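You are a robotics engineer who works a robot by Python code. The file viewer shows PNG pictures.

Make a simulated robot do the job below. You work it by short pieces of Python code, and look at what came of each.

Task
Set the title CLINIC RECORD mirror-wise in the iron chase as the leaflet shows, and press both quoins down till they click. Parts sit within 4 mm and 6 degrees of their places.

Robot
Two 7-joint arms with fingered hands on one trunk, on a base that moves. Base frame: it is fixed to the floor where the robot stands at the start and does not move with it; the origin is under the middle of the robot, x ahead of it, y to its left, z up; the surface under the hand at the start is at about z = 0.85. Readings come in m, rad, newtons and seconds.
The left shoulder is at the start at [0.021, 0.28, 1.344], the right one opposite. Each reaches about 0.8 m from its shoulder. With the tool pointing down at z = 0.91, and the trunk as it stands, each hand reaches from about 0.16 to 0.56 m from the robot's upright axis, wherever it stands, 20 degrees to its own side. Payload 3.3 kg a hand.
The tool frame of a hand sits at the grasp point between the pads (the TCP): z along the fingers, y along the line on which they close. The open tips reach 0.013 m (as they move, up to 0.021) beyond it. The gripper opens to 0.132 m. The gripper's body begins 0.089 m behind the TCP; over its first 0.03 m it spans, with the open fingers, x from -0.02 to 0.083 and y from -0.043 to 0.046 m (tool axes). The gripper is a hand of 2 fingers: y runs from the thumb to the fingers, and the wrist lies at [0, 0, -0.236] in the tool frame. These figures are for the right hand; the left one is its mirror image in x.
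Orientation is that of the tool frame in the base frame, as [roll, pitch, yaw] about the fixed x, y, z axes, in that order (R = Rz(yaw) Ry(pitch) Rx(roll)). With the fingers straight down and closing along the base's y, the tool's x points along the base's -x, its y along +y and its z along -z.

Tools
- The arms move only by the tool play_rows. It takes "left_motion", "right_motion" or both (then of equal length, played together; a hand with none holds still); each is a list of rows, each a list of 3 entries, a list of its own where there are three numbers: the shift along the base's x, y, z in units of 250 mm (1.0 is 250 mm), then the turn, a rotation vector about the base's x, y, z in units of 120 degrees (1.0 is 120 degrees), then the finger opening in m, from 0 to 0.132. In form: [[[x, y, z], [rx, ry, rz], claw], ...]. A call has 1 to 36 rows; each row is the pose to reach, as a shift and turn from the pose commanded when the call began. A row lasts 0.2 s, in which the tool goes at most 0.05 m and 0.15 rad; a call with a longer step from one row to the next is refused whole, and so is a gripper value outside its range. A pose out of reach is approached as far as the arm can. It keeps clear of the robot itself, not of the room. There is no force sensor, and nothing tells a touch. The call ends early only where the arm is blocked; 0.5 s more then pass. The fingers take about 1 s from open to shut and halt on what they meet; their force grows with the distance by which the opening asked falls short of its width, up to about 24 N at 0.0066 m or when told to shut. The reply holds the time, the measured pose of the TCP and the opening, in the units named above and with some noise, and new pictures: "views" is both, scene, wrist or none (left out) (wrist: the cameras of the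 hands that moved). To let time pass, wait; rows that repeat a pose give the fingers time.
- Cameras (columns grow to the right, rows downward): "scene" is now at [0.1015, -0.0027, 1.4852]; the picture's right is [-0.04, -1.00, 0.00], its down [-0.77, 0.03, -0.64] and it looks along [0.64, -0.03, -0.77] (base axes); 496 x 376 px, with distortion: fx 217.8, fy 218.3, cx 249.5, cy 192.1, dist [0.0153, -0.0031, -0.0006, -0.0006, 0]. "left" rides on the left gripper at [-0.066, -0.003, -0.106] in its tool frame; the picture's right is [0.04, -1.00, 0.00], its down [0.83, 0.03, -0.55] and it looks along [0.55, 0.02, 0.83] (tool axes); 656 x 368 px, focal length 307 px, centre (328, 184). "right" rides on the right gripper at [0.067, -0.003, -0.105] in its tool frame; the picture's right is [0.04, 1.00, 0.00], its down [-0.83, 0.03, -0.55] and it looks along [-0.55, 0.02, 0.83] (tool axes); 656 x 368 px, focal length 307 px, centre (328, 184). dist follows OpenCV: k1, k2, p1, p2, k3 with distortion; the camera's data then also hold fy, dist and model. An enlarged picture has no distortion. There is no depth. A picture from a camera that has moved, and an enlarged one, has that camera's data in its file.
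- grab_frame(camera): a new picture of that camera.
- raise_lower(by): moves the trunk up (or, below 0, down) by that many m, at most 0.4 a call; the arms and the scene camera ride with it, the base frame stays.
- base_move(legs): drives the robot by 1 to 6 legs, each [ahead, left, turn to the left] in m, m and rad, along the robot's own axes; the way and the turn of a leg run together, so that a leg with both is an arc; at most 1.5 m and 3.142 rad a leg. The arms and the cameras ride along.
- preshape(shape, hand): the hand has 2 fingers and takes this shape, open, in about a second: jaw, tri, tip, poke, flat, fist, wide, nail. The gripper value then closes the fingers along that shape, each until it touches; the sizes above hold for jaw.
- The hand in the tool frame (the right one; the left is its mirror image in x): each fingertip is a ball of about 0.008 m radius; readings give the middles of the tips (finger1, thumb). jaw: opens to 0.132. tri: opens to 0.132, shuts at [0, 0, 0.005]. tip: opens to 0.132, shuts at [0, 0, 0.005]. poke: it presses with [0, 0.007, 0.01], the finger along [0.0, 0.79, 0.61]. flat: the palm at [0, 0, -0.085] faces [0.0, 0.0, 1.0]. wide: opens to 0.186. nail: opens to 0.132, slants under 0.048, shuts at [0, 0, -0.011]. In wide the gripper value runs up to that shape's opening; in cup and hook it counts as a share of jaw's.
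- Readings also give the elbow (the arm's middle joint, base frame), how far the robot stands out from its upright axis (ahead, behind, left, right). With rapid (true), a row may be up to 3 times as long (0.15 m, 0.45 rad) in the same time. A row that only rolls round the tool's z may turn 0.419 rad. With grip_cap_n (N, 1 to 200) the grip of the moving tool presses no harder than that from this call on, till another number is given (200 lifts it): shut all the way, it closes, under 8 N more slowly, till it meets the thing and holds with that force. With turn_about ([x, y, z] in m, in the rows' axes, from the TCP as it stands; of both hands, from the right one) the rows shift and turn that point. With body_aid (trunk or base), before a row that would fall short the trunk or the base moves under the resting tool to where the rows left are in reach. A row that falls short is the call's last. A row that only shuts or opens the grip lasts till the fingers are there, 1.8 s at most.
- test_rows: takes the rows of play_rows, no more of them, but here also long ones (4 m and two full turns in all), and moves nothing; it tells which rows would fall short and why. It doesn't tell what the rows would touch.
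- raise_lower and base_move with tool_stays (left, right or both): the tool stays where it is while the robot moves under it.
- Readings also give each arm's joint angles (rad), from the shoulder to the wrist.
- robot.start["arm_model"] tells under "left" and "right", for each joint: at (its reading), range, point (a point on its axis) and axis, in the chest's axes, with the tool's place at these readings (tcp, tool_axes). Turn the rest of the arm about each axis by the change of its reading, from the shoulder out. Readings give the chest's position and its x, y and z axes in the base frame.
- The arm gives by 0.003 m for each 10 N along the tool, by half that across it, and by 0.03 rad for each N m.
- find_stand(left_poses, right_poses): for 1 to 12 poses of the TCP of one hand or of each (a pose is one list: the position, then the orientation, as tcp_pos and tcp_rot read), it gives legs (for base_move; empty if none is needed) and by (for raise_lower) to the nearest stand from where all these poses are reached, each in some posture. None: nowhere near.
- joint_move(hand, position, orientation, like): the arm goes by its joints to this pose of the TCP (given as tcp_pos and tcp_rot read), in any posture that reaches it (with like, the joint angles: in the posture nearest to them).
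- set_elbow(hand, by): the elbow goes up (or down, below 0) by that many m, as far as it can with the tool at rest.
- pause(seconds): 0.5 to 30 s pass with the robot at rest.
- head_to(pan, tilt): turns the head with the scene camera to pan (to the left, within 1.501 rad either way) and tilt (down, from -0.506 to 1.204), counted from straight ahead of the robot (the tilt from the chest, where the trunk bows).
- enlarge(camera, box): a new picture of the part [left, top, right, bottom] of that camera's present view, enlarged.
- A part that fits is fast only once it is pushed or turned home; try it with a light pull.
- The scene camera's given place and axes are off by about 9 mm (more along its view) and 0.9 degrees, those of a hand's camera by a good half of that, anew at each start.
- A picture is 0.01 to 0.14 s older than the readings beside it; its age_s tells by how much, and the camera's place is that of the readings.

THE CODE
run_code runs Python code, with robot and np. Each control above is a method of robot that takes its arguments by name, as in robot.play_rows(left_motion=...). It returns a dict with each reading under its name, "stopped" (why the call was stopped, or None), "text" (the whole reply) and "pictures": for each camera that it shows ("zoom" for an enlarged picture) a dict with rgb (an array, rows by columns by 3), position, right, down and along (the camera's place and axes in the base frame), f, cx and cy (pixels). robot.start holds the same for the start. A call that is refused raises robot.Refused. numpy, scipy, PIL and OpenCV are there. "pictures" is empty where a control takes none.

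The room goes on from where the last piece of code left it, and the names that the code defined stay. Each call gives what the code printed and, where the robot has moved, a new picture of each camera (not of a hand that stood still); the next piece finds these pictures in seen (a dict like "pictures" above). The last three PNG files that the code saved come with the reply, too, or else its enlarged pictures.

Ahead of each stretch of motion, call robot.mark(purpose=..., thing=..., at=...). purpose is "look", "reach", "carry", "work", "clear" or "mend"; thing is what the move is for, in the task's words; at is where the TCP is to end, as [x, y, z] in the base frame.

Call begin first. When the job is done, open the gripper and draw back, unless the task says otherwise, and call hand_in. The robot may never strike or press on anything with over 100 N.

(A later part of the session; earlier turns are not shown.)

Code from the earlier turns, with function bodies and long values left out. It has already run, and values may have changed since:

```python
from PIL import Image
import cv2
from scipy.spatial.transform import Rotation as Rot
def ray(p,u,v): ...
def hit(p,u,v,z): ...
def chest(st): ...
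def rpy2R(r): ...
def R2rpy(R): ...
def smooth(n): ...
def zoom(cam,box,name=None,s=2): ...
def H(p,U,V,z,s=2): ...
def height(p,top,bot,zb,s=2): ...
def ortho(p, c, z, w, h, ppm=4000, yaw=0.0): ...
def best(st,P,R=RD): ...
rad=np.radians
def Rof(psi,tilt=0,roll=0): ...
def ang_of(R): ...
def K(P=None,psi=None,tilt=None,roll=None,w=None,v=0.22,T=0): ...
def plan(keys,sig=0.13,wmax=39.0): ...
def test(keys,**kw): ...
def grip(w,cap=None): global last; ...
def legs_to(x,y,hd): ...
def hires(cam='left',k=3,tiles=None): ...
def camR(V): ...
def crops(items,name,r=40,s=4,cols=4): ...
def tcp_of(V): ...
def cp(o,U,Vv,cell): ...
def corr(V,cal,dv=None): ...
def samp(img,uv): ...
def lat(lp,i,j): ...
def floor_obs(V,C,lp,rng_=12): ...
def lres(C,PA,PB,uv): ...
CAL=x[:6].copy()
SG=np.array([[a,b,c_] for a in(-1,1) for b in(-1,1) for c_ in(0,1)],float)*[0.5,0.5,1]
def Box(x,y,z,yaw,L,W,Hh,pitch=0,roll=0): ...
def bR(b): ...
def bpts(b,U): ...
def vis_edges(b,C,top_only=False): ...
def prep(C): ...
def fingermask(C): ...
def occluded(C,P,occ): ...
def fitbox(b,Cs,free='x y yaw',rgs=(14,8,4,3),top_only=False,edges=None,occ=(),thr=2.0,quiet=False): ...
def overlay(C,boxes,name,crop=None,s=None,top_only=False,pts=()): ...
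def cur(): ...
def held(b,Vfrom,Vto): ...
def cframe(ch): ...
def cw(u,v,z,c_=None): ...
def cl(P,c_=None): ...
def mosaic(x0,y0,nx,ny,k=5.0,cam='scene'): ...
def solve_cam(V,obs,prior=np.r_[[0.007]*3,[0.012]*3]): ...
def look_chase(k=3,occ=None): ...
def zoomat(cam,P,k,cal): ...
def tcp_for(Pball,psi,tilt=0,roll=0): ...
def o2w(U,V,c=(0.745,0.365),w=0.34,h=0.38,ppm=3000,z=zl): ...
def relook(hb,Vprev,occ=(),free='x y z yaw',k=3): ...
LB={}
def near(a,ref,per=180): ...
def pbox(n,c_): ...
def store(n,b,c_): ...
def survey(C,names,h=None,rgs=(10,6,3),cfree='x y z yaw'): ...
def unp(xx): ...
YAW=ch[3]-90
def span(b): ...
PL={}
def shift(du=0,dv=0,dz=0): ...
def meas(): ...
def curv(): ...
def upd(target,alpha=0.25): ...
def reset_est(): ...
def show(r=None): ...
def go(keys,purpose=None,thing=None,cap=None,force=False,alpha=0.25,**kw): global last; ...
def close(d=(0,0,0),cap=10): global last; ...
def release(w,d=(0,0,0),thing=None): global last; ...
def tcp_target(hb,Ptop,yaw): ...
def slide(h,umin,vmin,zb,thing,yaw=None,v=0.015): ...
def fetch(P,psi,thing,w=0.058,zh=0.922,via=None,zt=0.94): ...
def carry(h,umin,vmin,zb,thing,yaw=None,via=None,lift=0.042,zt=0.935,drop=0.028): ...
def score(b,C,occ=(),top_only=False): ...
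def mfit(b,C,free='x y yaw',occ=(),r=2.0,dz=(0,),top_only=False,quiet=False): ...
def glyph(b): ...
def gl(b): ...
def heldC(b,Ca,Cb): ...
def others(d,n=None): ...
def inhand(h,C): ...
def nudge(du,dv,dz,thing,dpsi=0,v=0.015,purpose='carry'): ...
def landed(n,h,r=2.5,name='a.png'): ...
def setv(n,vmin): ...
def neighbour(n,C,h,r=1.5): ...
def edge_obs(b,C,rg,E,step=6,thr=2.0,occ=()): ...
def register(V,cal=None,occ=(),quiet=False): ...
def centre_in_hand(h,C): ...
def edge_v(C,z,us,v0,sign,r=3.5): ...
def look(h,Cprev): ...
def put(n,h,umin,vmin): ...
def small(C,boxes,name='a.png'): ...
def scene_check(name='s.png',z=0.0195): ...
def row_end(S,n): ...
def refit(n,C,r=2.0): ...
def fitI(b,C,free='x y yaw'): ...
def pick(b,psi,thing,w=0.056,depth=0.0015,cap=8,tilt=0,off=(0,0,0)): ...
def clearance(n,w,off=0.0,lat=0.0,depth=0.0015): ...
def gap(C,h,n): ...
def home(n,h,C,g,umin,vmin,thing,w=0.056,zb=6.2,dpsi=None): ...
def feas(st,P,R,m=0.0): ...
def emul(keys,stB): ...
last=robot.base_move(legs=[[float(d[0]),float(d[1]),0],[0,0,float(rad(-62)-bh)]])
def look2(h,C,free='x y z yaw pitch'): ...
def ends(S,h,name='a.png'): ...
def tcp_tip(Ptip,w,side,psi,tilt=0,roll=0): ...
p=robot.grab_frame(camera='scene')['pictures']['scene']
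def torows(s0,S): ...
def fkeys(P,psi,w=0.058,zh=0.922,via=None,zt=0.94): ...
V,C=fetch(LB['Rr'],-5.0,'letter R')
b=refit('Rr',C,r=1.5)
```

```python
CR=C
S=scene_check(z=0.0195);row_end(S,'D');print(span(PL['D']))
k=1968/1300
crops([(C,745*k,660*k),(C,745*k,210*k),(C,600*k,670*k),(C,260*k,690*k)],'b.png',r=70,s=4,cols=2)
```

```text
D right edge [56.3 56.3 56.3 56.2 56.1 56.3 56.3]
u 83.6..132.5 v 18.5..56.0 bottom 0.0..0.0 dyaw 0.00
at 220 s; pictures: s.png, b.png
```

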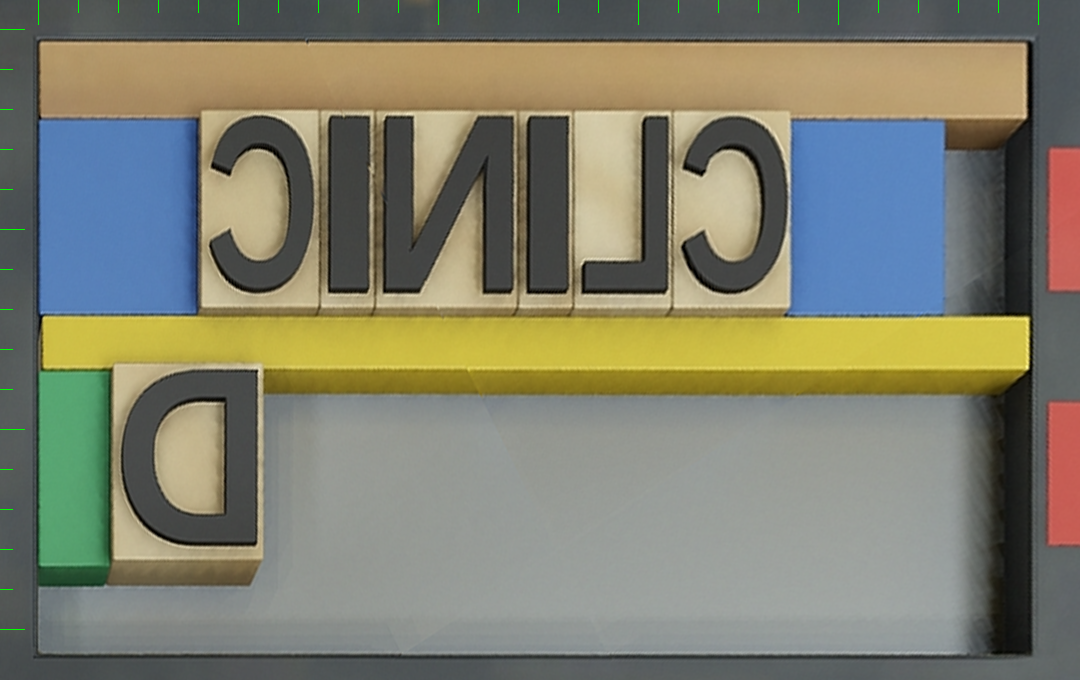

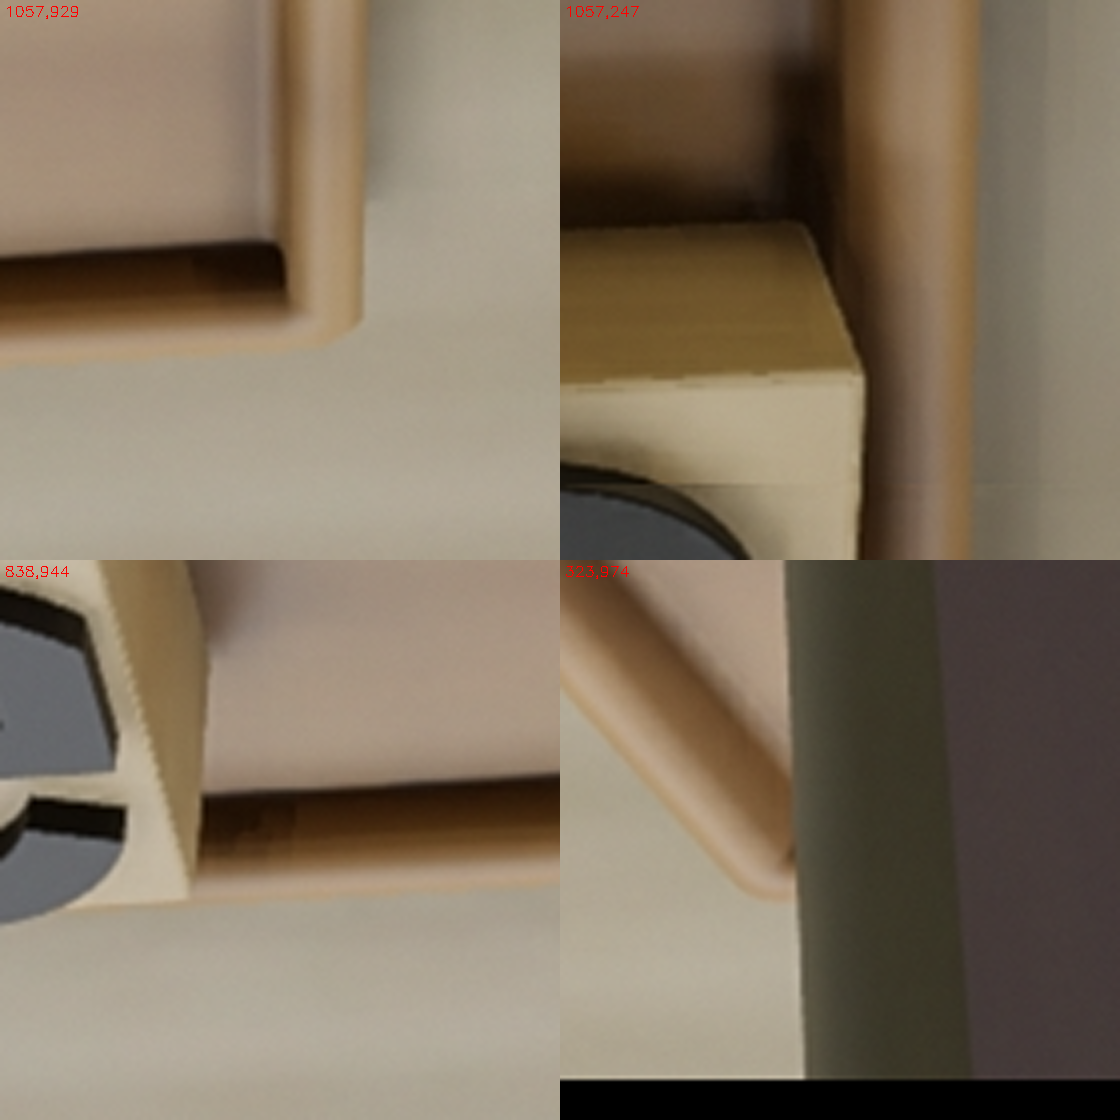

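```python
print(C['position'],C['along'])
# near rim: floor line (inner) and outer silhouette
for nm,(u,v) in dict(near_floor=(1057+100/4,929+250/4),near_sil=(1057+100/4,929+356/4),side_in=(1057+(842-560)/4,247+100/4),side_out=(1057+(978-560)/4,247+100/4),Rbot=(1057+(805-560)/4,247+222/4)).items():
    o,d=ray(C,u,v);print(nm,d/np.linalg.norm(d),hit(C,u,v,0.8565).round(4),hit(C,u,v,0.863).round(4))
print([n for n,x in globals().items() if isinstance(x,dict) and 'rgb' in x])
```

```text
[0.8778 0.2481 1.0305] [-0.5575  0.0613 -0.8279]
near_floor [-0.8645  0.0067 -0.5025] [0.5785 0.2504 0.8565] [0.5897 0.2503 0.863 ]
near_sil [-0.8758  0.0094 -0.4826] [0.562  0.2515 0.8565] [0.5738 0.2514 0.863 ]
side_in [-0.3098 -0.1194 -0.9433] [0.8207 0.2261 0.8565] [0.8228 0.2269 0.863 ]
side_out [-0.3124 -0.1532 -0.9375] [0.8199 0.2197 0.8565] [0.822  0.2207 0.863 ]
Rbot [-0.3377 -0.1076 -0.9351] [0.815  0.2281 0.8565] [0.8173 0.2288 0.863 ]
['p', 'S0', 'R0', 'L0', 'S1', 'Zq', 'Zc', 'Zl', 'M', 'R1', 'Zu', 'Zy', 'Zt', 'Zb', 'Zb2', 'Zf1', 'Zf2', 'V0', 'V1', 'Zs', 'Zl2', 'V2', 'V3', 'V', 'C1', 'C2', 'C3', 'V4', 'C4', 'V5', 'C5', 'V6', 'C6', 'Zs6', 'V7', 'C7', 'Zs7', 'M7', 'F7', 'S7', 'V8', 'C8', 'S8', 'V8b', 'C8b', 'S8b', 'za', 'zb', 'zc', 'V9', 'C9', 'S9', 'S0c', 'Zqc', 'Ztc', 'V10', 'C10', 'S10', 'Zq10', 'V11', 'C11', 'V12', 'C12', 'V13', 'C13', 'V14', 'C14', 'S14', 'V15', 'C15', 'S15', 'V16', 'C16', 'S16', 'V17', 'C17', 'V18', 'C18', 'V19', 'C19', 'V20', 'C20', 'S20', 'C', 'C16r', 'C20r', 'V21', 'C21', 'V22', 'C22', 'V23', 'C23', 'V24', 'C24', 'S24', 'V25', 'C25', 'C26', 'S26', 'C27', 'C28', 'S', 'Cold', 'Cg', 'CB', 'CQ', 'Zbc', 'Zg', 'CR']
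at 220 s; pictures: none, as the robot has not moved
```

```python
setv('D',18.8)
C,h=pick(LB.pop('Rr'),-4.6,'letter R',w=0.056,depth=0.0013)
small(C,[h],'a.png');print(h.round(4))
```

```text
5 rows: every row is in reach
t 221.8 P [0.8026 0.2539 0.8771] ang [-4.75  0.35  0.22] width 0.057 q [ 1.4   1.68 -2.22  1.53 -0.76  0.05 -2.27] stopped None
  off target [ 1.49 -1.21 -2.59] [-0.15  0.35  0.22]
t 223.0 P [0.8015 0.2554 0.881 ] ang [-4.77  0.37  0.02] width 0.0459 q [ 1.41  1.7  -2.21  1.54 -0.77  0.04 -2.27] stopped None
  off [ 0.9  -0.1   0.35]
fit [801.8 255.1 876. ] yaw -94.70 [48.9 32.2 19.5] pr [0. 0.] n 151 inl 0.70 med 0.62
top rel. balls (tool) [-0.4  0.4  0. ] yaw rel 0.07
[  0.8019   0.2558   0.876  -94.6967   0.0489   0.0322   0.0195   0.       0.    ]
at 223 s; pictures: scene, left, a.png
```

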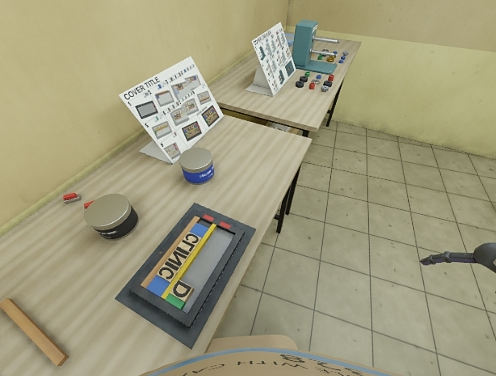

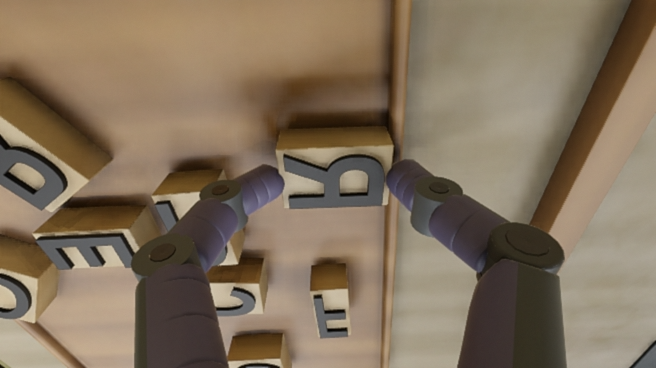

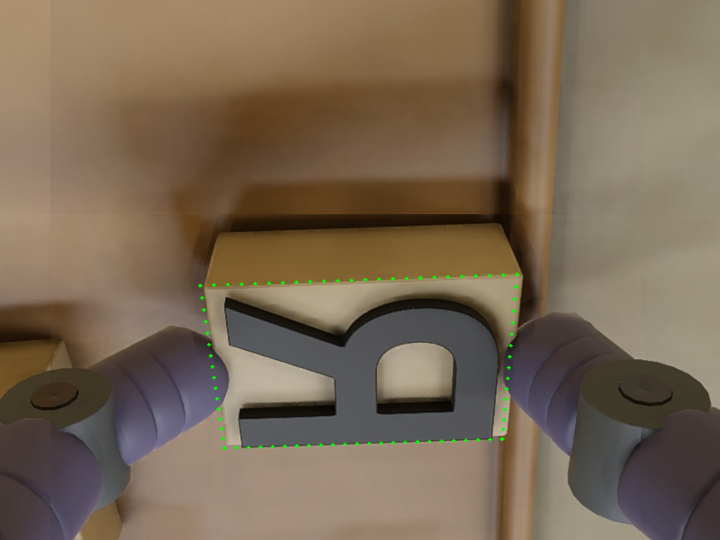

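```python
carry(h,88.5,56.4+5,8.3,'letter R',yaw=near(YAW,h[3]+93,360))
C,h=look(h,C);small(C,[h,PL['D']],'a.png');g=gap(C,h,'D');print(g)
```

```text
18 rows: every row is in reach
t 227.1 P [ 0.4494 -0.1256  0.8886] ang [87.94 -0.13 -0.09] width 0.045 q [ 1.37  0.24 -1.94  1.72 -1.19 -0.26  0.96] stopped None
  off target [-1.    0.05 -2.27] [-0.06 -0.28 -0.14]
reg [-0.3 -0.3  1.7 -0.1  0.7  1.2] [(221, 1.04), (160, 0.25), (47, 0.69), (36, 0.31)]
held u 89.8..138.7 v 61.5..93.9 bottom 7.6..7.9 dyaw 0.00
neighbour edge [[55.6, 111.3], [55.6, 118.0], [56.6, 43.2], [56.6, 44.3]] held edge [[61.4, 34.1], [61.6, 35.8], [61.4, 21.5]] model 61.7
5.842942415588745
at 227 s; pictures: scene, left, a.png
```

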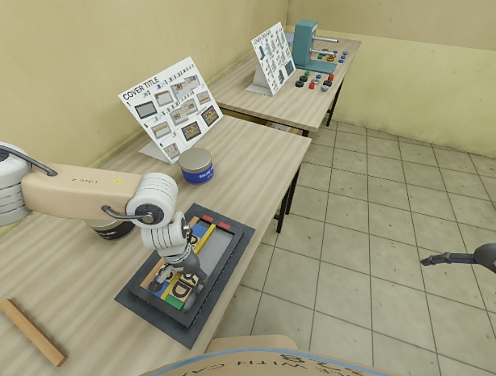

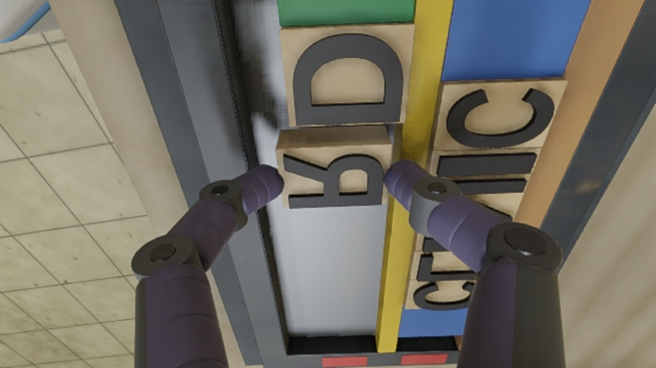

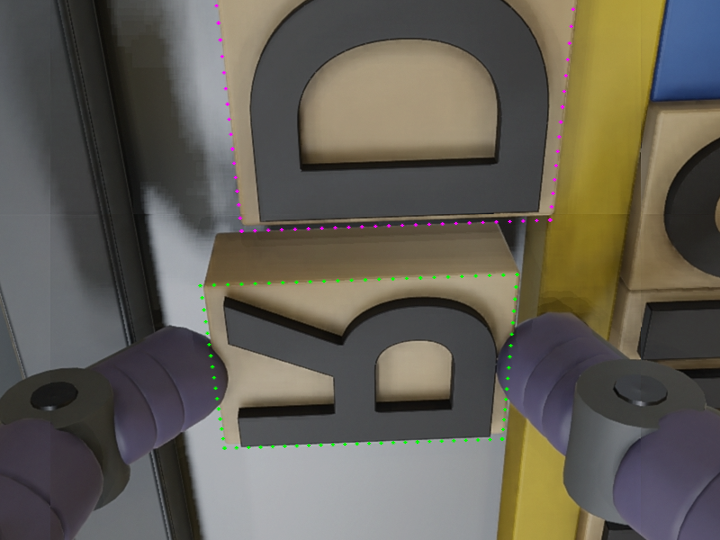

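```python
C=home('R1',h,C,g+0.3,83.3,56.5,'letter R',w=0.0525,zb=6.6)
```

```text
slide [-5.8 -6.2 -2.8]
4 rows: every row is in reach
t 228.2 P [ 0.4538 -0.1235  0.8905] ang [88.    0.16 -0.07] width 0.0381 q [ 1.37  0.27 -1.94  1.75 -1.18 -0.28  0.95] stopped None
  off target [-2.29 -3.75  3.04] [ 0.07  0.07 -0.08]
reg [-0.6  0.6  0.4  0.3  0.8 -0.2] [(224, 0.87), (157, 0.05), (47, 0.43), (31, 0.29)]
held u 85.8..134.7 v 58.3..90.6 bottom 8.2..8.4 dyaw -0.01
t 229.5 P [ 0.4554 -0.1198  0.889 ] ang [88.03 -0.   -0.1 ] width 0.0527 q [ 1.36  0.27 -1.94  1.75 -1.18 -0.28  0.95] stopped None
at 230 s; pictures: scene, left, b.png
```

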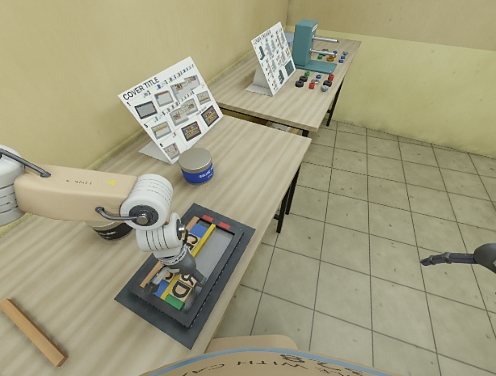

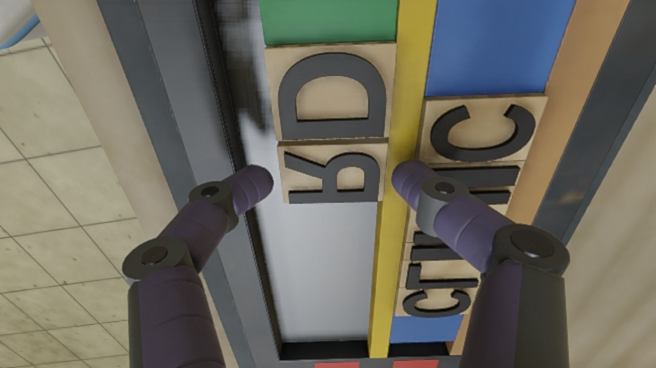

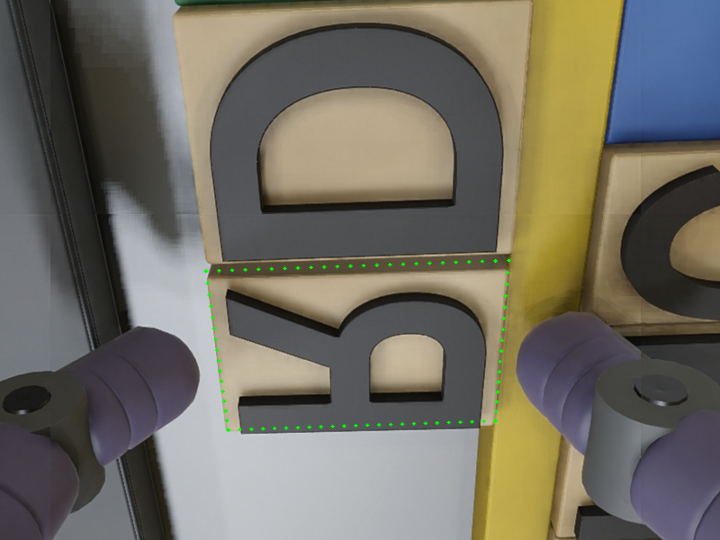

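```python
setv('R1',58.3)
V,C=fetch(LB['O'],53.5,'letter O')
b=refit('O',C,r=1.5)
overlay(C,[b]+[LB[n] for n in ('E','Rt','U')],'a.png',top_only=True)
print(clearance('O',0.056))
S=scene_check(z=0.0195);row_end(S,'R1')
```

```text
19 rows: every row is in reach
t 233.8 P [0.7464 0.4594 0.923 ] ang [53.66 -0.06 -0.14] width 0.0568 q [ 1.43  2.23 -2.18  1.45 -0.85  0.17 -1.86] stopped None
  off target [1.5  0.72 1.02] [ 0.16 -0.06 -0.14]
fit [745.5 457.2 876. ] yaw -36.40 [48.9 33.3 19.5] pr [0. 0.] n 169 inl 0.84 med 0.51
[(np.float64(17.7), 'E'), (np.float64(74.4), 'E')]
R1 right edge [90.7 90.5 90.4 90.3 90.2 90.1 90. ]
at 234 s; pictures: scene, left, a.png, s.png
```

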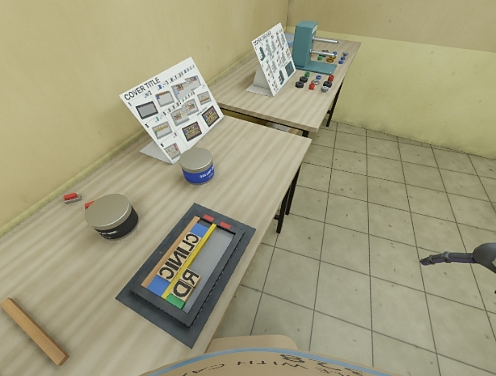

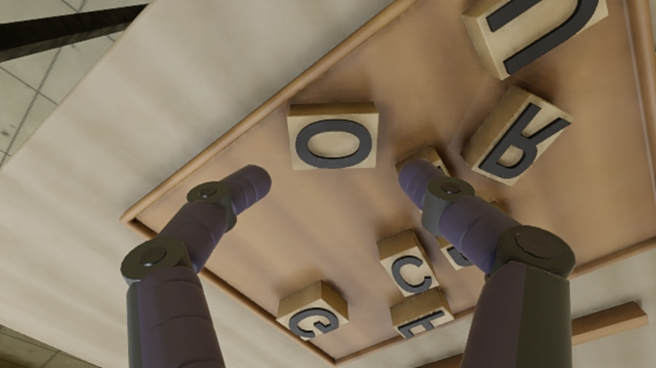

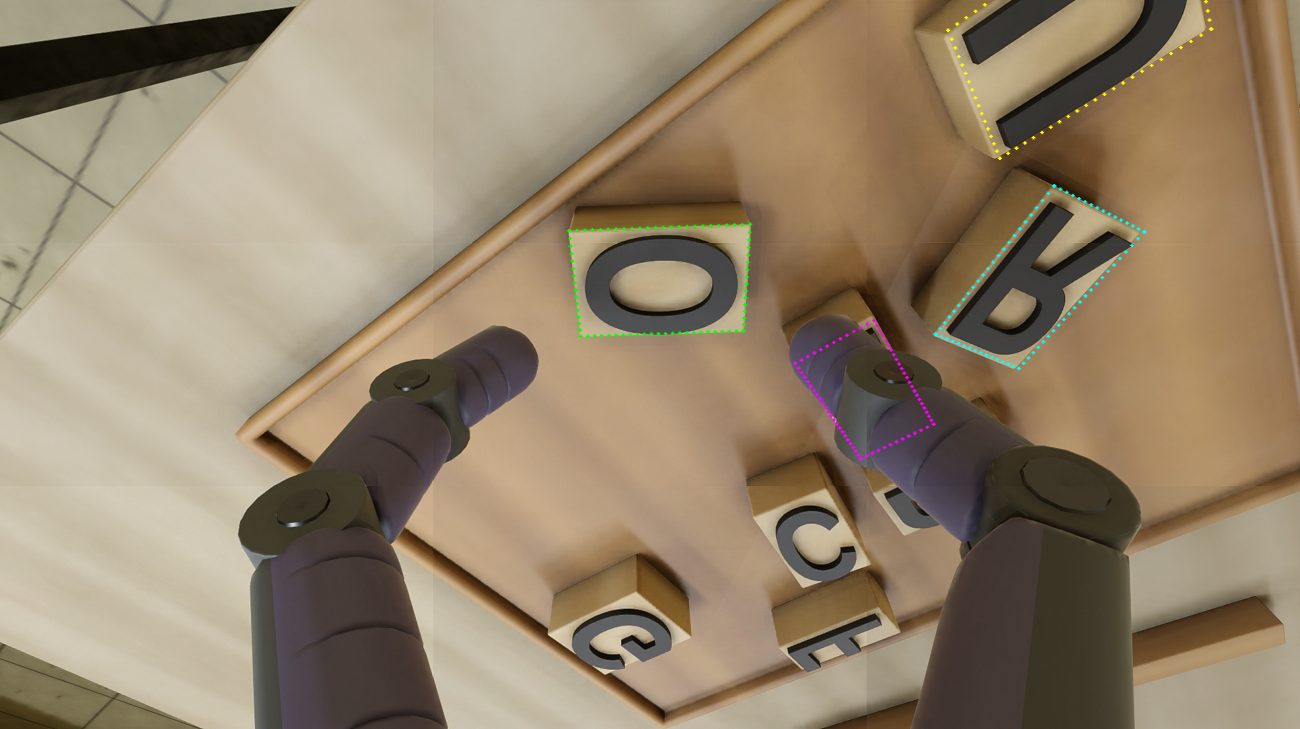

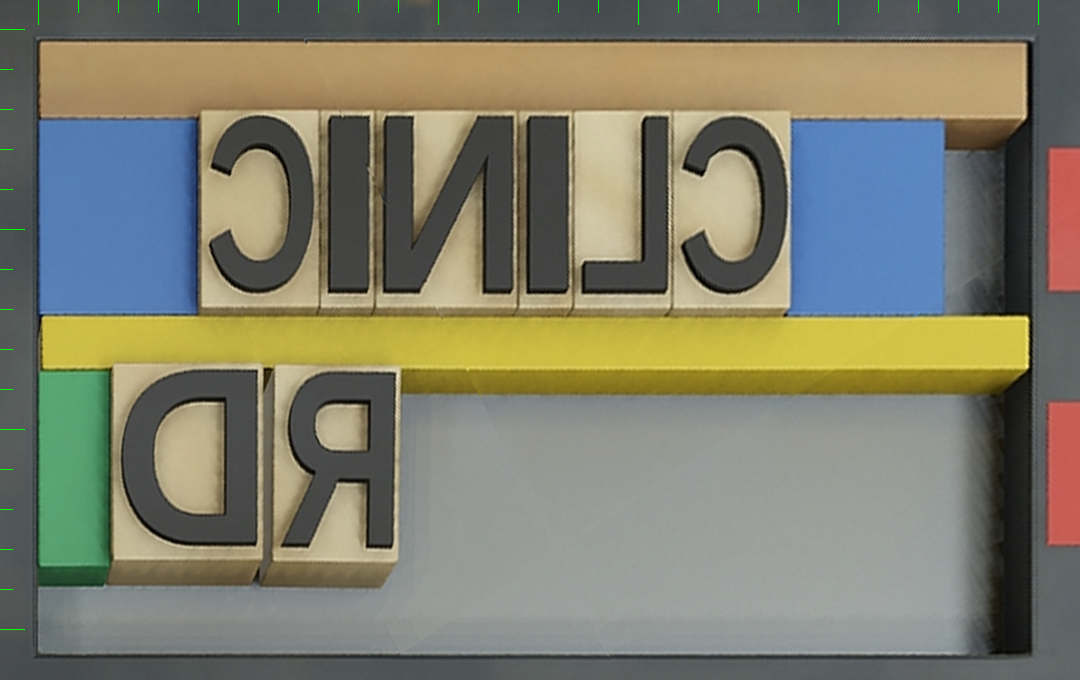

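```python
bz=fitbox(b,[C],'x y z yaw',rgs=(3,3),occ=others(LB,'O'));print('cam tcp',tcp_of(V)[0],'est',curv()[:3])
def pick(b,psi,thing,w=0.056,depth=0.002,cap=8,tilt=0,off=(0,0,0)):
    G=tcp_for(b[:3]-[0,0,depth]+off,psi,tilt)
    go([K(G+[0,0,0.017],psi=psi,tilt=tilt,roll=0,w=w,v=0.09),K(G,v=0.05)],'reach',thing)
    V=hires();C=corr(V,CAL);bz=mfit(b,C,'x y z yaw',r=1.5)
    print('before closing: top rel. balls',inhand(bz,C),'with fixed z',inhand(mfit(b,C,'x y yaw',r=1.5,quiet=True),C))
    return V,C,bz
V,C,bz=pick(b,53.6,'letter O')
small(C,[bz],'a.png')
```

```text
fit [745.8 457.5 877. ] yaw -36.50 [48.9 33.3 19.5] pr [0. 0.] n 172 inl 0.95 med 0.24
cam tcp [0.7464 0.4594 0.923 ] est [0.7453 0.4589 0.9223]
5 rows: every row is in reach
t 235.3 P [0.746  0.4591 0.8785] ang [53.78 -0.05 -0.24] width 0.0568 q [ 1.62  2.19 -2.38  1.33 -0.8   0.14 -1.9 ] stopped None
  off target [ 0.42  1.88 -0.47] [ 0.18 -0.05 -0.24]
fit [744.8 458.4 875.9] yaw -36.19 [48.9 33.3 19.5] pr [0. 0.] n 210 inl 0.70 med 0.58
before closing: top rel. balls [ 1.3  0.5 -2.3] with fixed z [ 1.2  0.5 -2.5]
at 235 s; pictures: scene, left, a.png
```

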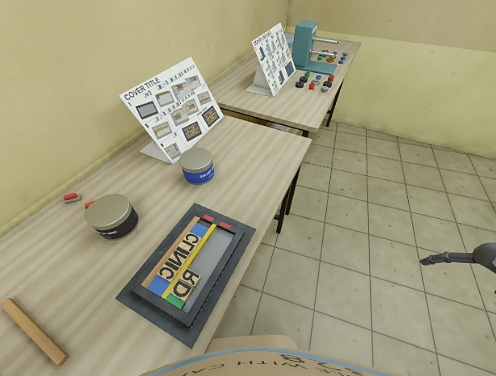

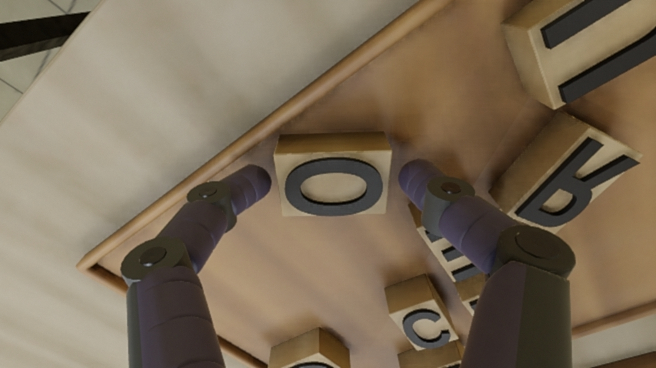

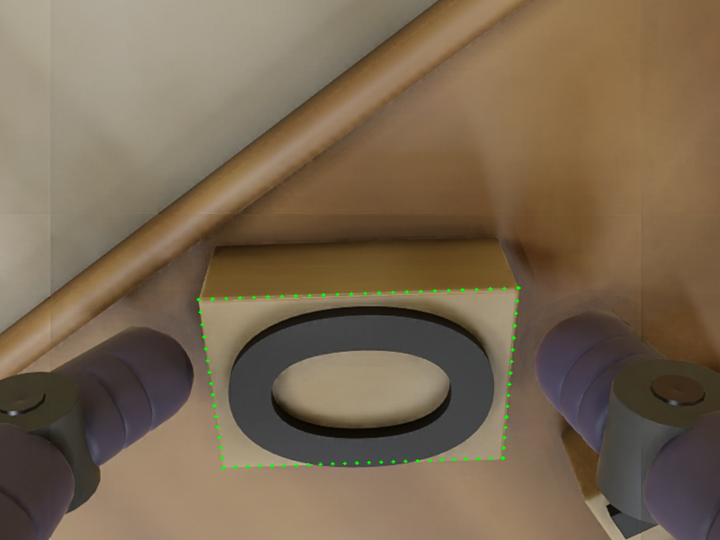

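```python
def grip(b,cap=8,d=(0,0,0)):
    close(d,cap=cap);V=hires();C=corr(V,CAL);h=centre_in_hand(b,C)
    h=centre_in_hand(mfit(h,C,'x y z yaw',r=1.2),C)
    print('top rel. balls (tool)',inhand(h,C),'yaw rel',round(near(h[3]-meas()[3],0,90),2));return C,h
LB.pop('O')
C,h=grip(bz)
assert 0.043<last['left_width']<0.048
carry(h,89,90.4+5,9.0,'letter O',yaw=near(YAW,h[3]+35,360))
C,h=look(h,C);small(C,[h,PL['R1']],'a.png');g=gap(C,h,'R1');print(g,inhand(h,C))
```

```text
t 236.5 P [0.7458 0.4592 0.8785] ang [53.79 -0.05 -0.24] width 0.0458 q [ 1.62  2.19 -2.38  1.33 -0.8   0.14 -1.9 ] stopped None
  off [ 0.13  1.5  -0.35]
fit [745.2 458.3 876.3] yaw -36.18 [48.9 33.3 19.5] pr [0. 0.] n 165 inl 0.81 med 0.48
top rel. balls (tool) [ 1.1  0.4 -2.8] yaw rel 0.02
23 rows: every row is in reach
t 242.3 P [ 0.4497 -0.1575  0.8889] ang [87.76 -0.01  0.11] width 0.0446 q [ 1.39  0.18 -1.97  1.56 -1.14 -0.18  0.87] stopped None
  off target [0.94 1.2  0.17] [-0.29  0.01  0.21]
reg [-0.1 -0.5  0.3  0.4  0.7  1.2] [(219, 1.19), (156, 0.24), (53, 0.44), (47, 0.76)]
held u 88.1..137.3 v 94.6..128.1 bottom 9.3..9.6 dyaw -0.22
neighbour edge [[89.9, 86.4], [89.8, 79.8], [90.5, 49.2], [90.5, 63.3]] held edge [[95.0, 46.8], [94.7, 15.3], [95.2, 38.0]] model 94.6
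5.073089755237817 [ 1.   0.4 -2.7]
at 242 s; pictures: scene, left, a.png
```

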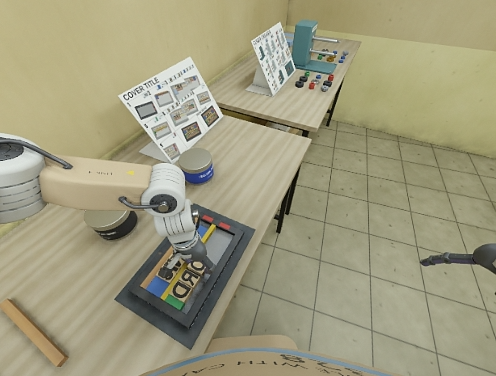

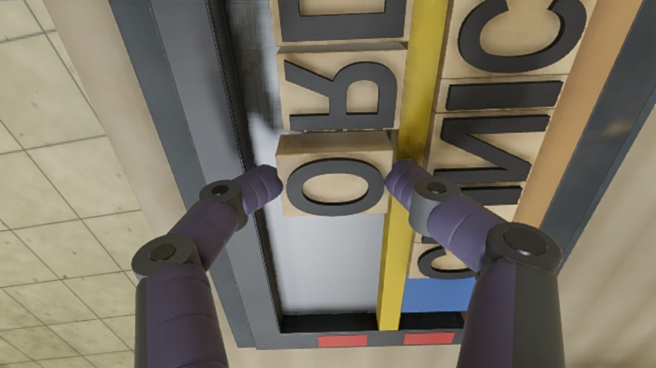

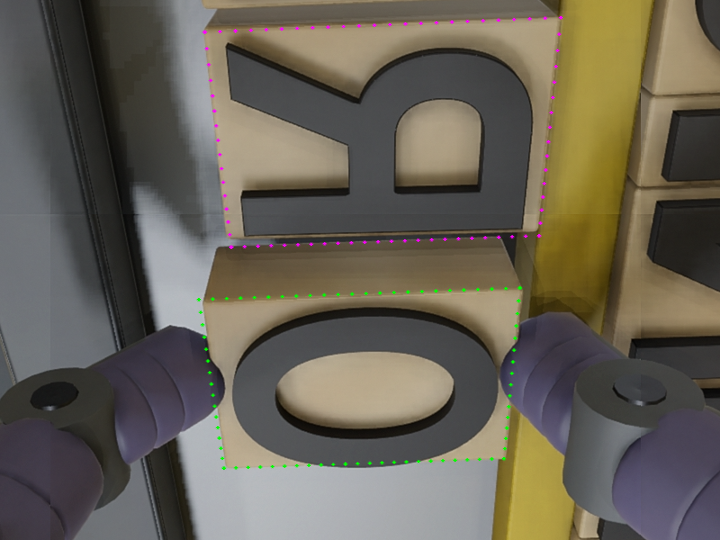

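```python
def nudge(du,dv,dz,thing,dpsi=0,v=0.015,purpose='carry',C=None):
    s=meas();c=curv();P=s[:3]+(C['dv'][:3] if C is not None else 0);T=(P+c[:3])/2+shift(du,dv,dz);print('slide',(cl(T)-cl(c[:3])).round(1))
    go([K(T,psi=s[3]+dpsi,v=v)],purpose,thing,sig=0.07)
def slide(h,C,g,umin,thing,zb,dpsi=None):
    q=cl(bpts(h,SG));u_=cl(h[:3])[0]-h[4]*500
    nudge(umin-u_,-g,zb-q[0::2,2].mean(),thing,dpsi=near(YAW,h[3],90)-h[3] if dpsi is None else dpsi,C=C)
    C,h=look(h,C);small(C,[h],'a.png');return C,h
def drop(n,h,umin,vmin,thing,w=0.0525):
    release(w,thing=thing)
    C=register(hires(),quiet=True);put(n,h,umin+0.4,vmin);small(C,[PL[n]],'b.png');return C
C,h=slide(h,C,g+1.8+0.3,83.4,'letter O',9.4)
if 0.043<last['left_width']<0.048 and cl(h[:3])[1]-h[5]*500<89.3:
    setv('R1',56.5);C=drop('O',h,83.3,88.7,'letter O')
```

```text
slide [-5.1 -7.4  0.2]
4 rows: every row is in reach
t 243.3 P [ 0.4548 -0.1499  0.8894] ang [87.82  0.01  0.07] width 0.0446 q [ 1.41  0.2  -1.99  1.61 -1.12 -0.18  0.89] stopped None
  off target [0.43 1.37 0.49] [-0.16  0.03  0.12]
reg [-0.4 -0.8 -0.5  0.3  1.1  0.7] [(218, 1.36), (145, 0.25), (52, 0.77), (48, 0.92)]
held u 83.7..132.8 v 87.0..120.5 bottom 8.9..9.3 dyaw -0.19
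t 244.1 P [ 0.4547 -0.1498  0.8893] ang [87.8  -0.03  0.07] width 0.0508 q [ 1.41  0.2  -1.99  1.6  -1.12 -0.18  0.89] stopped None
at 244 s; pictures: scene, left, a.png, b.png
```

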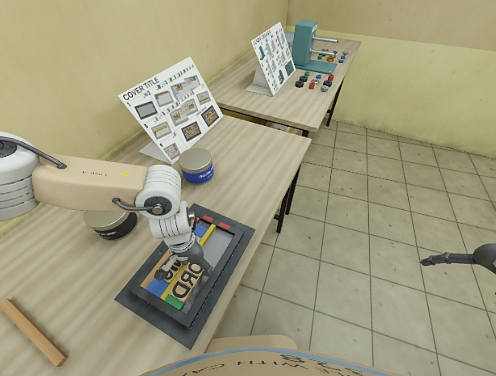

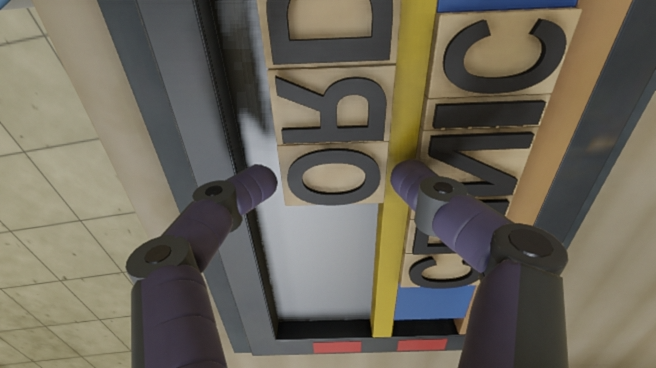

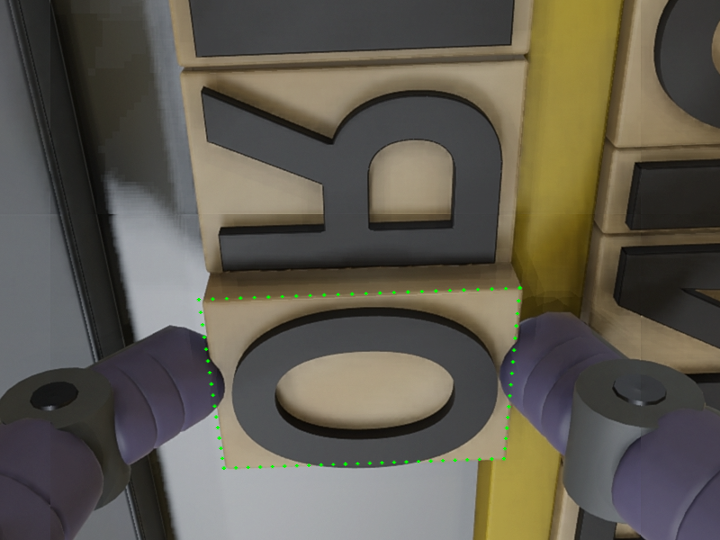

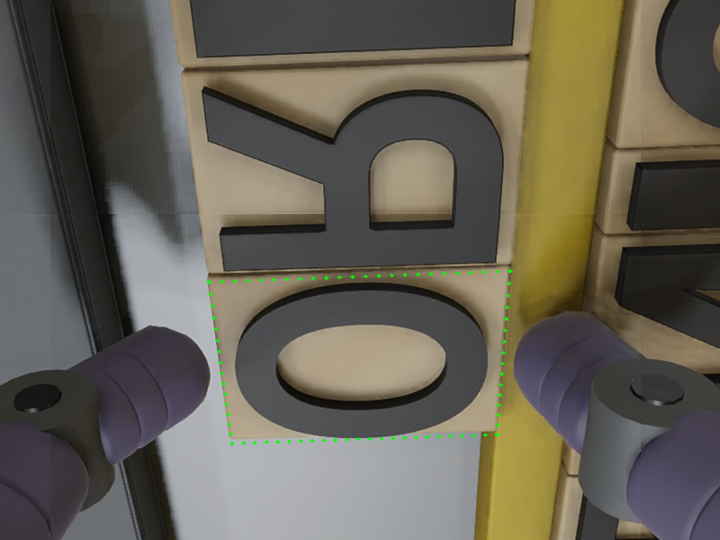

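```python
V,C=fetch(LB['Cm'],-7.3,'letter C')
b=refit('Cm',C,r=1.5)
bz=fitbox(b,[C],'x y z yaw',rgs=(3,3),occ=others(LB,'Cm'))
overlay(C,[b]+[LB[n] for n in ('E','P','F','G')],'a.png',top_only=True)
print(clearance('Cm',0.056),clearance('Cm',0.054))
CC=C
S=scene_check(z=0.0195);row_end(S,'O')
```

```text
17 rows: every row is in reach
t 248.7 P [0.7256 0.3326 0.9223] ang [-7.23  0.04 -0.17] width 0.0577 q [ 1.56  2.19 -2.11  1.86 -1.04 -0.14 -2.54] stopped None
  off target [ 1.07 -0.48  0.33] [ 0.07  0.04 -0.17]
fit [724.7 332.2 876. ] yaw -98.02 [48.9 29.5 19.5] pr [0. 0.] n 162 inl 0.84 med 0.37
fit [724.8 332.2 876.1] yaw -98.00 [48.9 29.5 19.5] pr [0. 0.] n 163 inl 0.90 med 0.28
[(np.float64(7.2), 'F'), (np.float64(21.4), 'E')] [(np.float64(8.1), 'F'), (np.float64(21.5), 'E')]
O right edge [122.5 122.3 122.3 122.4 122.1 122.1 122.2]
at 249 s; pictures: scene, left, a.png, s.png
```

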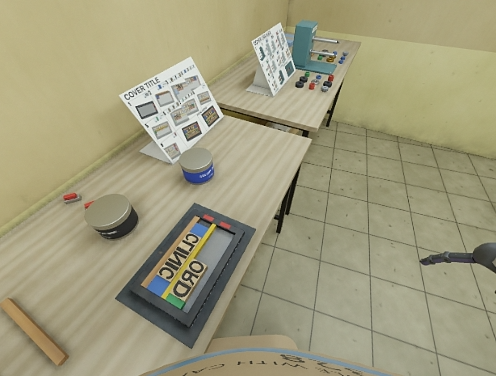

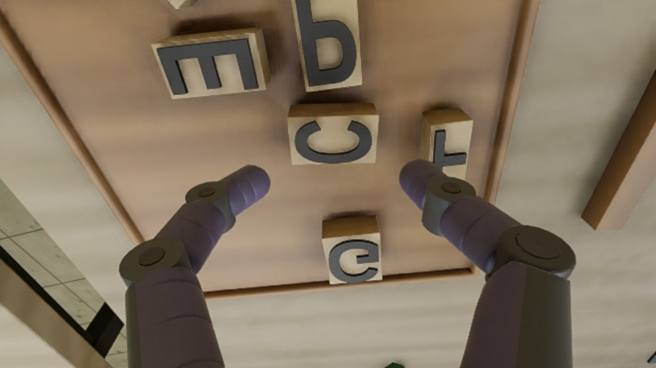

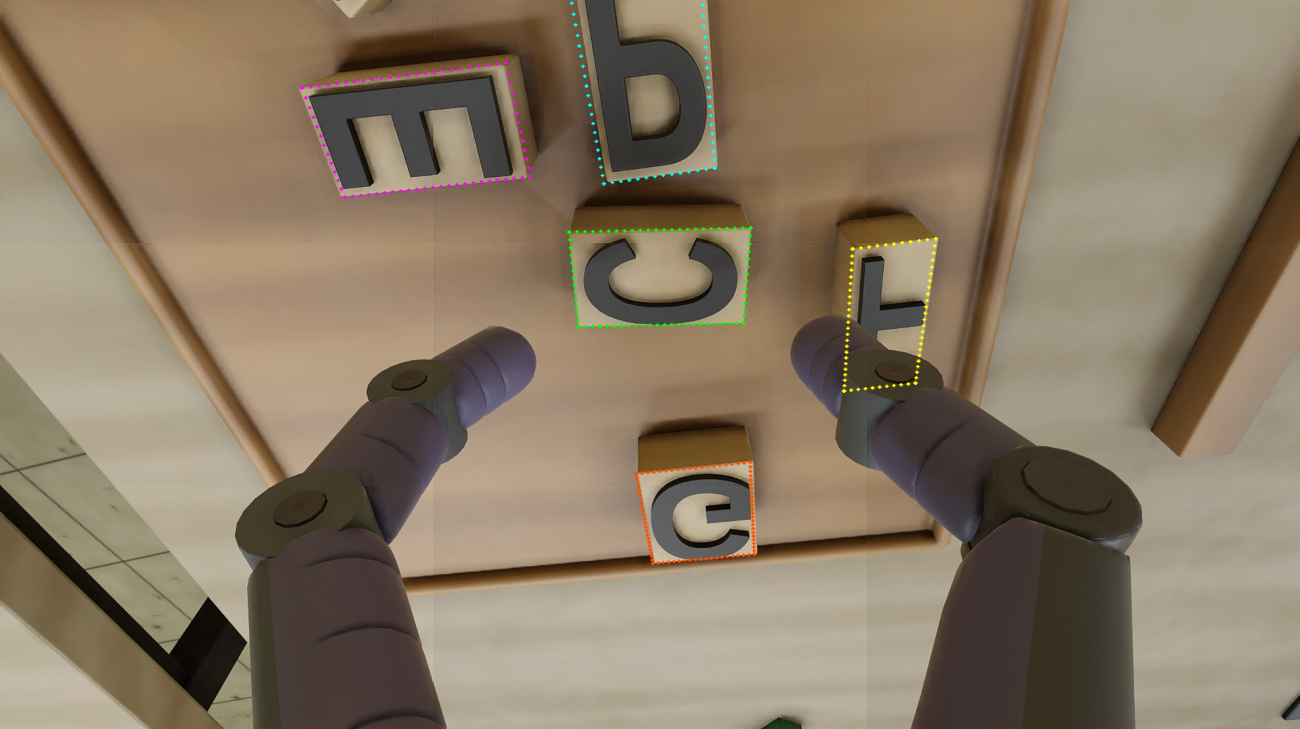

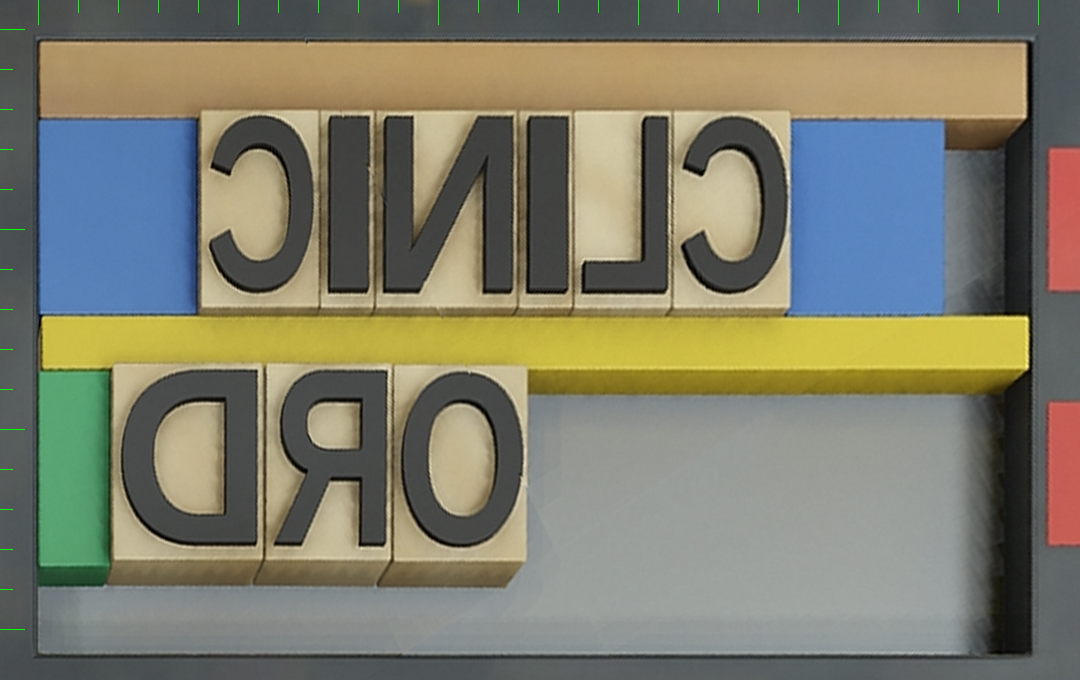

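```python
for n in ('E','P'): refit(n,CC,r=1.5)
setv('O',88.9)
V,C,bz=pick(LB.pop('Cm'),-8.0,'letter C',depth=0.0019)
r_=inhand(bz,C);assert -3.6<r_[2]<-1.0,r_
C,h=grip(bz)
assert 0.043<last['left_width']<0.048
carry(h,89,122.3+5,9.3,'letter C',yaw=near(YAW,h[3]+96,360))
C,h=look(h,C);small(C,[h,PL['O']],'a.png');g=gap(C,h,'O');print(g,inhand(h,C))
```

```text
fit [773.4 385.1 876. ] yaw 86.42 [48.9 26.3 19.5] pr [0. 0.] n 239 inl 0.92 med 0.50
fit [778.2 326.6 876. ] yaw 177.95 [48.9 28.6 19.5] pr [0. 0.] n 115 inl 1.00 med 0.22
5 rows: every row is in reach
t 250.0 P [0.726  0.3309 0.8773] ang [-7.84  0.07 -0.19] width 0.056 q [ 1.7   2.12 -2.37  1.74 -0.89 -0.17 -2.6 ] stopped None
  off target [ 1.26 -1.32 -1.82] [ 0.16  0.07 -0.19]
fit [724.8 331.9 875. ] yaw -98.20 [48.9 29.5 19.5] pr [0. 0.] n 196 inl 0.77 med 0.47
before closing: top rel. balls [ 1.3  0.9 -2.7] with fixed z [ 0.8  1.1 -3.7]
t 251.2 P [0.7258 0.3311 0.8774] ang [-7.85  0.05 -0.17] width 0.0454 q [ 1.7   2.12 -2.36  1.74 -0.9  -0.17 -2.6 ] stopped None
  off [ 0.8  -0.75 -1.19]
fit [724.7 331.3 875.1] yaw -98.19 [48.9 29.5 19.5] pr [0. 0.] n 169 inl 0.69 med 0.50
top rel. balls (tool) [ 1.2  0.4 -2.7] yaw rel -0.34
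20 rows: every row is in reach
t 256.2 P [ 0.4473 -0.1875  0.8897] ang [88.49 -0.09  0.15] width 0.045 q [ 1.37  0.11 -1.91  1.39 -1.17 -0.13  0.78] stopped None
  off target [-0.48  1.07  0.57] [ 0.07 -0.11  0.23]
reg [ 0.5 -0.7 -0.6 -0.6  1.1  0.3] [(208, 0.8), (147, 0.11), (59, 0.82), (59, 0.93)]
held u 89.1..138.1 v 126.9..156.6 bottom 9.2..9.5 dyaw 0.09
neighbour edge [[121.9, 72.2], [121.9, 69.0], [122.4, 58.7], [122.3, 57.1]] held edge [[126.7, 33.9], [127.0, 41.2], [127.3, 38.5]] model 127.0
5.016048930494762 [ 1.2  0.5 -2.7]
at 256 s; pictures: scene, left, a.png
```

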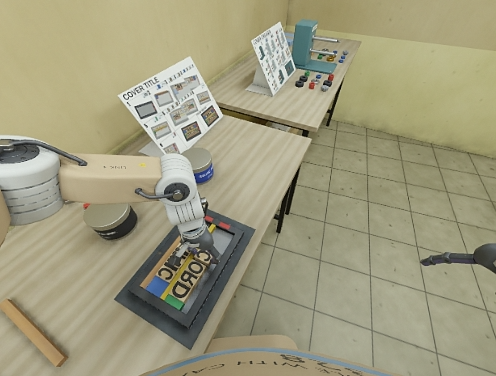

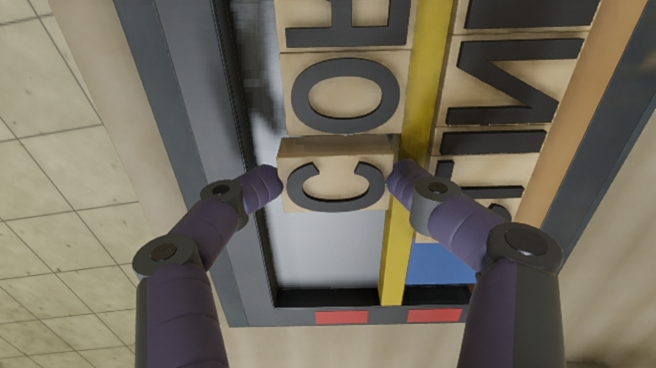

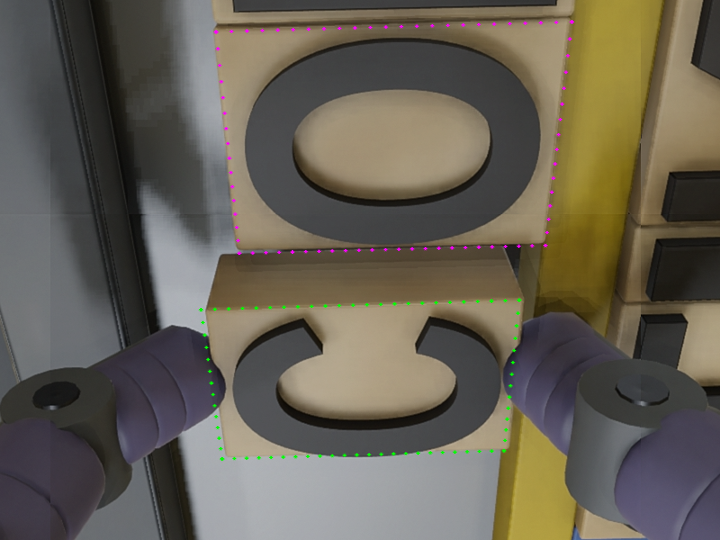

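```python
C,h=slide(h,C,g+0.1,83.4,'letter C',9.4)
if 0.043<last['left_width']<0.048 and cl(h[:3])[1]-h[5]*500<122.8:
    C=drop('C3',h,83.3,122.3,'letter C')
for n in ('E','P','Rt'):print(n,LB[n].round(4))
for w in (0.054,0.056,0.06):
  for off in (0,0.002,0.004):
    print(w,off,[clearance('E',w,off=off,lat=l) for l in (-0.006,0,0.006)])
```

```text
slide [-5.8 -5.2 -0. ]
4 rows: every row is in reach
t 257.5 P [ 0.4521 -0.1839  0.8896] ang [88.47 -0.04  0.13] width 0.0445 q [ 1.38  0.13 -1.94  1.42 -1.14 -0.13  0.79] stopped None
  off target [-1.49 -0.56  0.3 ] [ 0.07 -0.04  0.15]
reg [ 1.  -0.2 -0.1 -0.4  0.8  0.6] [(212, 0.82), (134, 0.09), (55, 0.69), (49, 0.88)]
held u 83.8..132.9 v 122.7..152.3 bottom 9.5..9.8 dyaw 0.09
t 258.4 P [ 0.4527 -0.1837  0.8895] ang [88.49 -0.08  0.11] width 0.0502 q [ 1.38  0.13 -1.94  1.42 -1.14 -0.12  0.79] stopped None
E [ 0.7734  0.3851  0.876  86.4155  0.0489  0.0263  0.0195  0.      0.    ]
P [  0.7782   0.3266   0.876  177.9537   0.0489   0.0286   0.0195   0.       0.    ]
Rt [   0.8294    0.3896    0.876  -151.5658    0.0489    0.0322    0.0195    0.        0.    ]
0.054 0 [[(np.float64(25.3), 'Rt'), (np.float64(-0.8), 'P')], [(np.float64(29.2), 'Rt'), (np.float64(-0.6), 'P')], [(np.float64(33.7), 'Rt'), (np.float64(-0.5), 'P')]]
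0.054 0.002 [[(np.float64(26.9), 'Rt'), (np.float64(1.0), 'P')], [(np.float64(30.7), 'Rt'), (np.float64(1.2), 'P')], [(np.float64(35.0), 'Rt'), (np.float64(1.3), 'P')]]
0.054 0.004 [[(np.float64(28.5), 'Rt'), (np.float64(2.8), 'P')], [(np.float64(32.2), 'Rt'), (np.float64(3.0), 'P')], [(np.float64(36.3), 'Rt'), (np.float64(3.1), 'P')]]
0.056 0 [[(np.float64(26.1), 'Rt'), (np.float64(-1.6), 'P')], [(np.float64(29.9), 'Rt'), (np.float64(-1.5), 'P')], [(np.float64(34.3), 'Rt'), (np.float64(-1.4), 'P')]]
0.056 0.002 [[(np.float64(27.7), 'Rt'), (np.float64(0.1), 'P')], [(np.float64(31.4), 'Rt'), (np.float64(0.3), 'P')], [(np.float64(35.6), 'Rt'), (np.float64(0.4), 'P')]]
0.056 0.004 [[(np.float64(29.3), 'Rt'), (np.float64(1.9), 'P')], [(np.float64(32.9), 'Rt'), (np.float64(2.1), 'P')], [(np.float64(37.0), 'Rt'), (np.float64(2.2), 'P')]]
0.06 0 [[(np.float64(27.7), 'Rt'), (np.float64(-3.4), 'P')], [(np.float64(31.4), 'Rt'), (np.float64(-3.3), 'P')], [(np.float64(35.6), 'Rt'), (np.float64(-3.1), 'P')]]
0.06 0.002 [[(np.float64(29.3), 'Rt'), (np.float64(-1.6), 'P')], [(np.float64(32.9), 'Rt'), (np.float64(-1.5), 'P')], [(np.float64(37.0), 'Rt'), (np.float64(-1.4), 'P')]]
0.06 0.004 [[(np.float64(31.0), 'Rt'), (np.float64(0.1), 'P')], [(np.float64(34.5), 'Rt'), (np.float64(0.3), 'P')], [(np.float64(38.4), 'Rt'), (np.float64(0.4), 'P')]]
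at 258 s; pictures: scene, left, a.png, b.png
```

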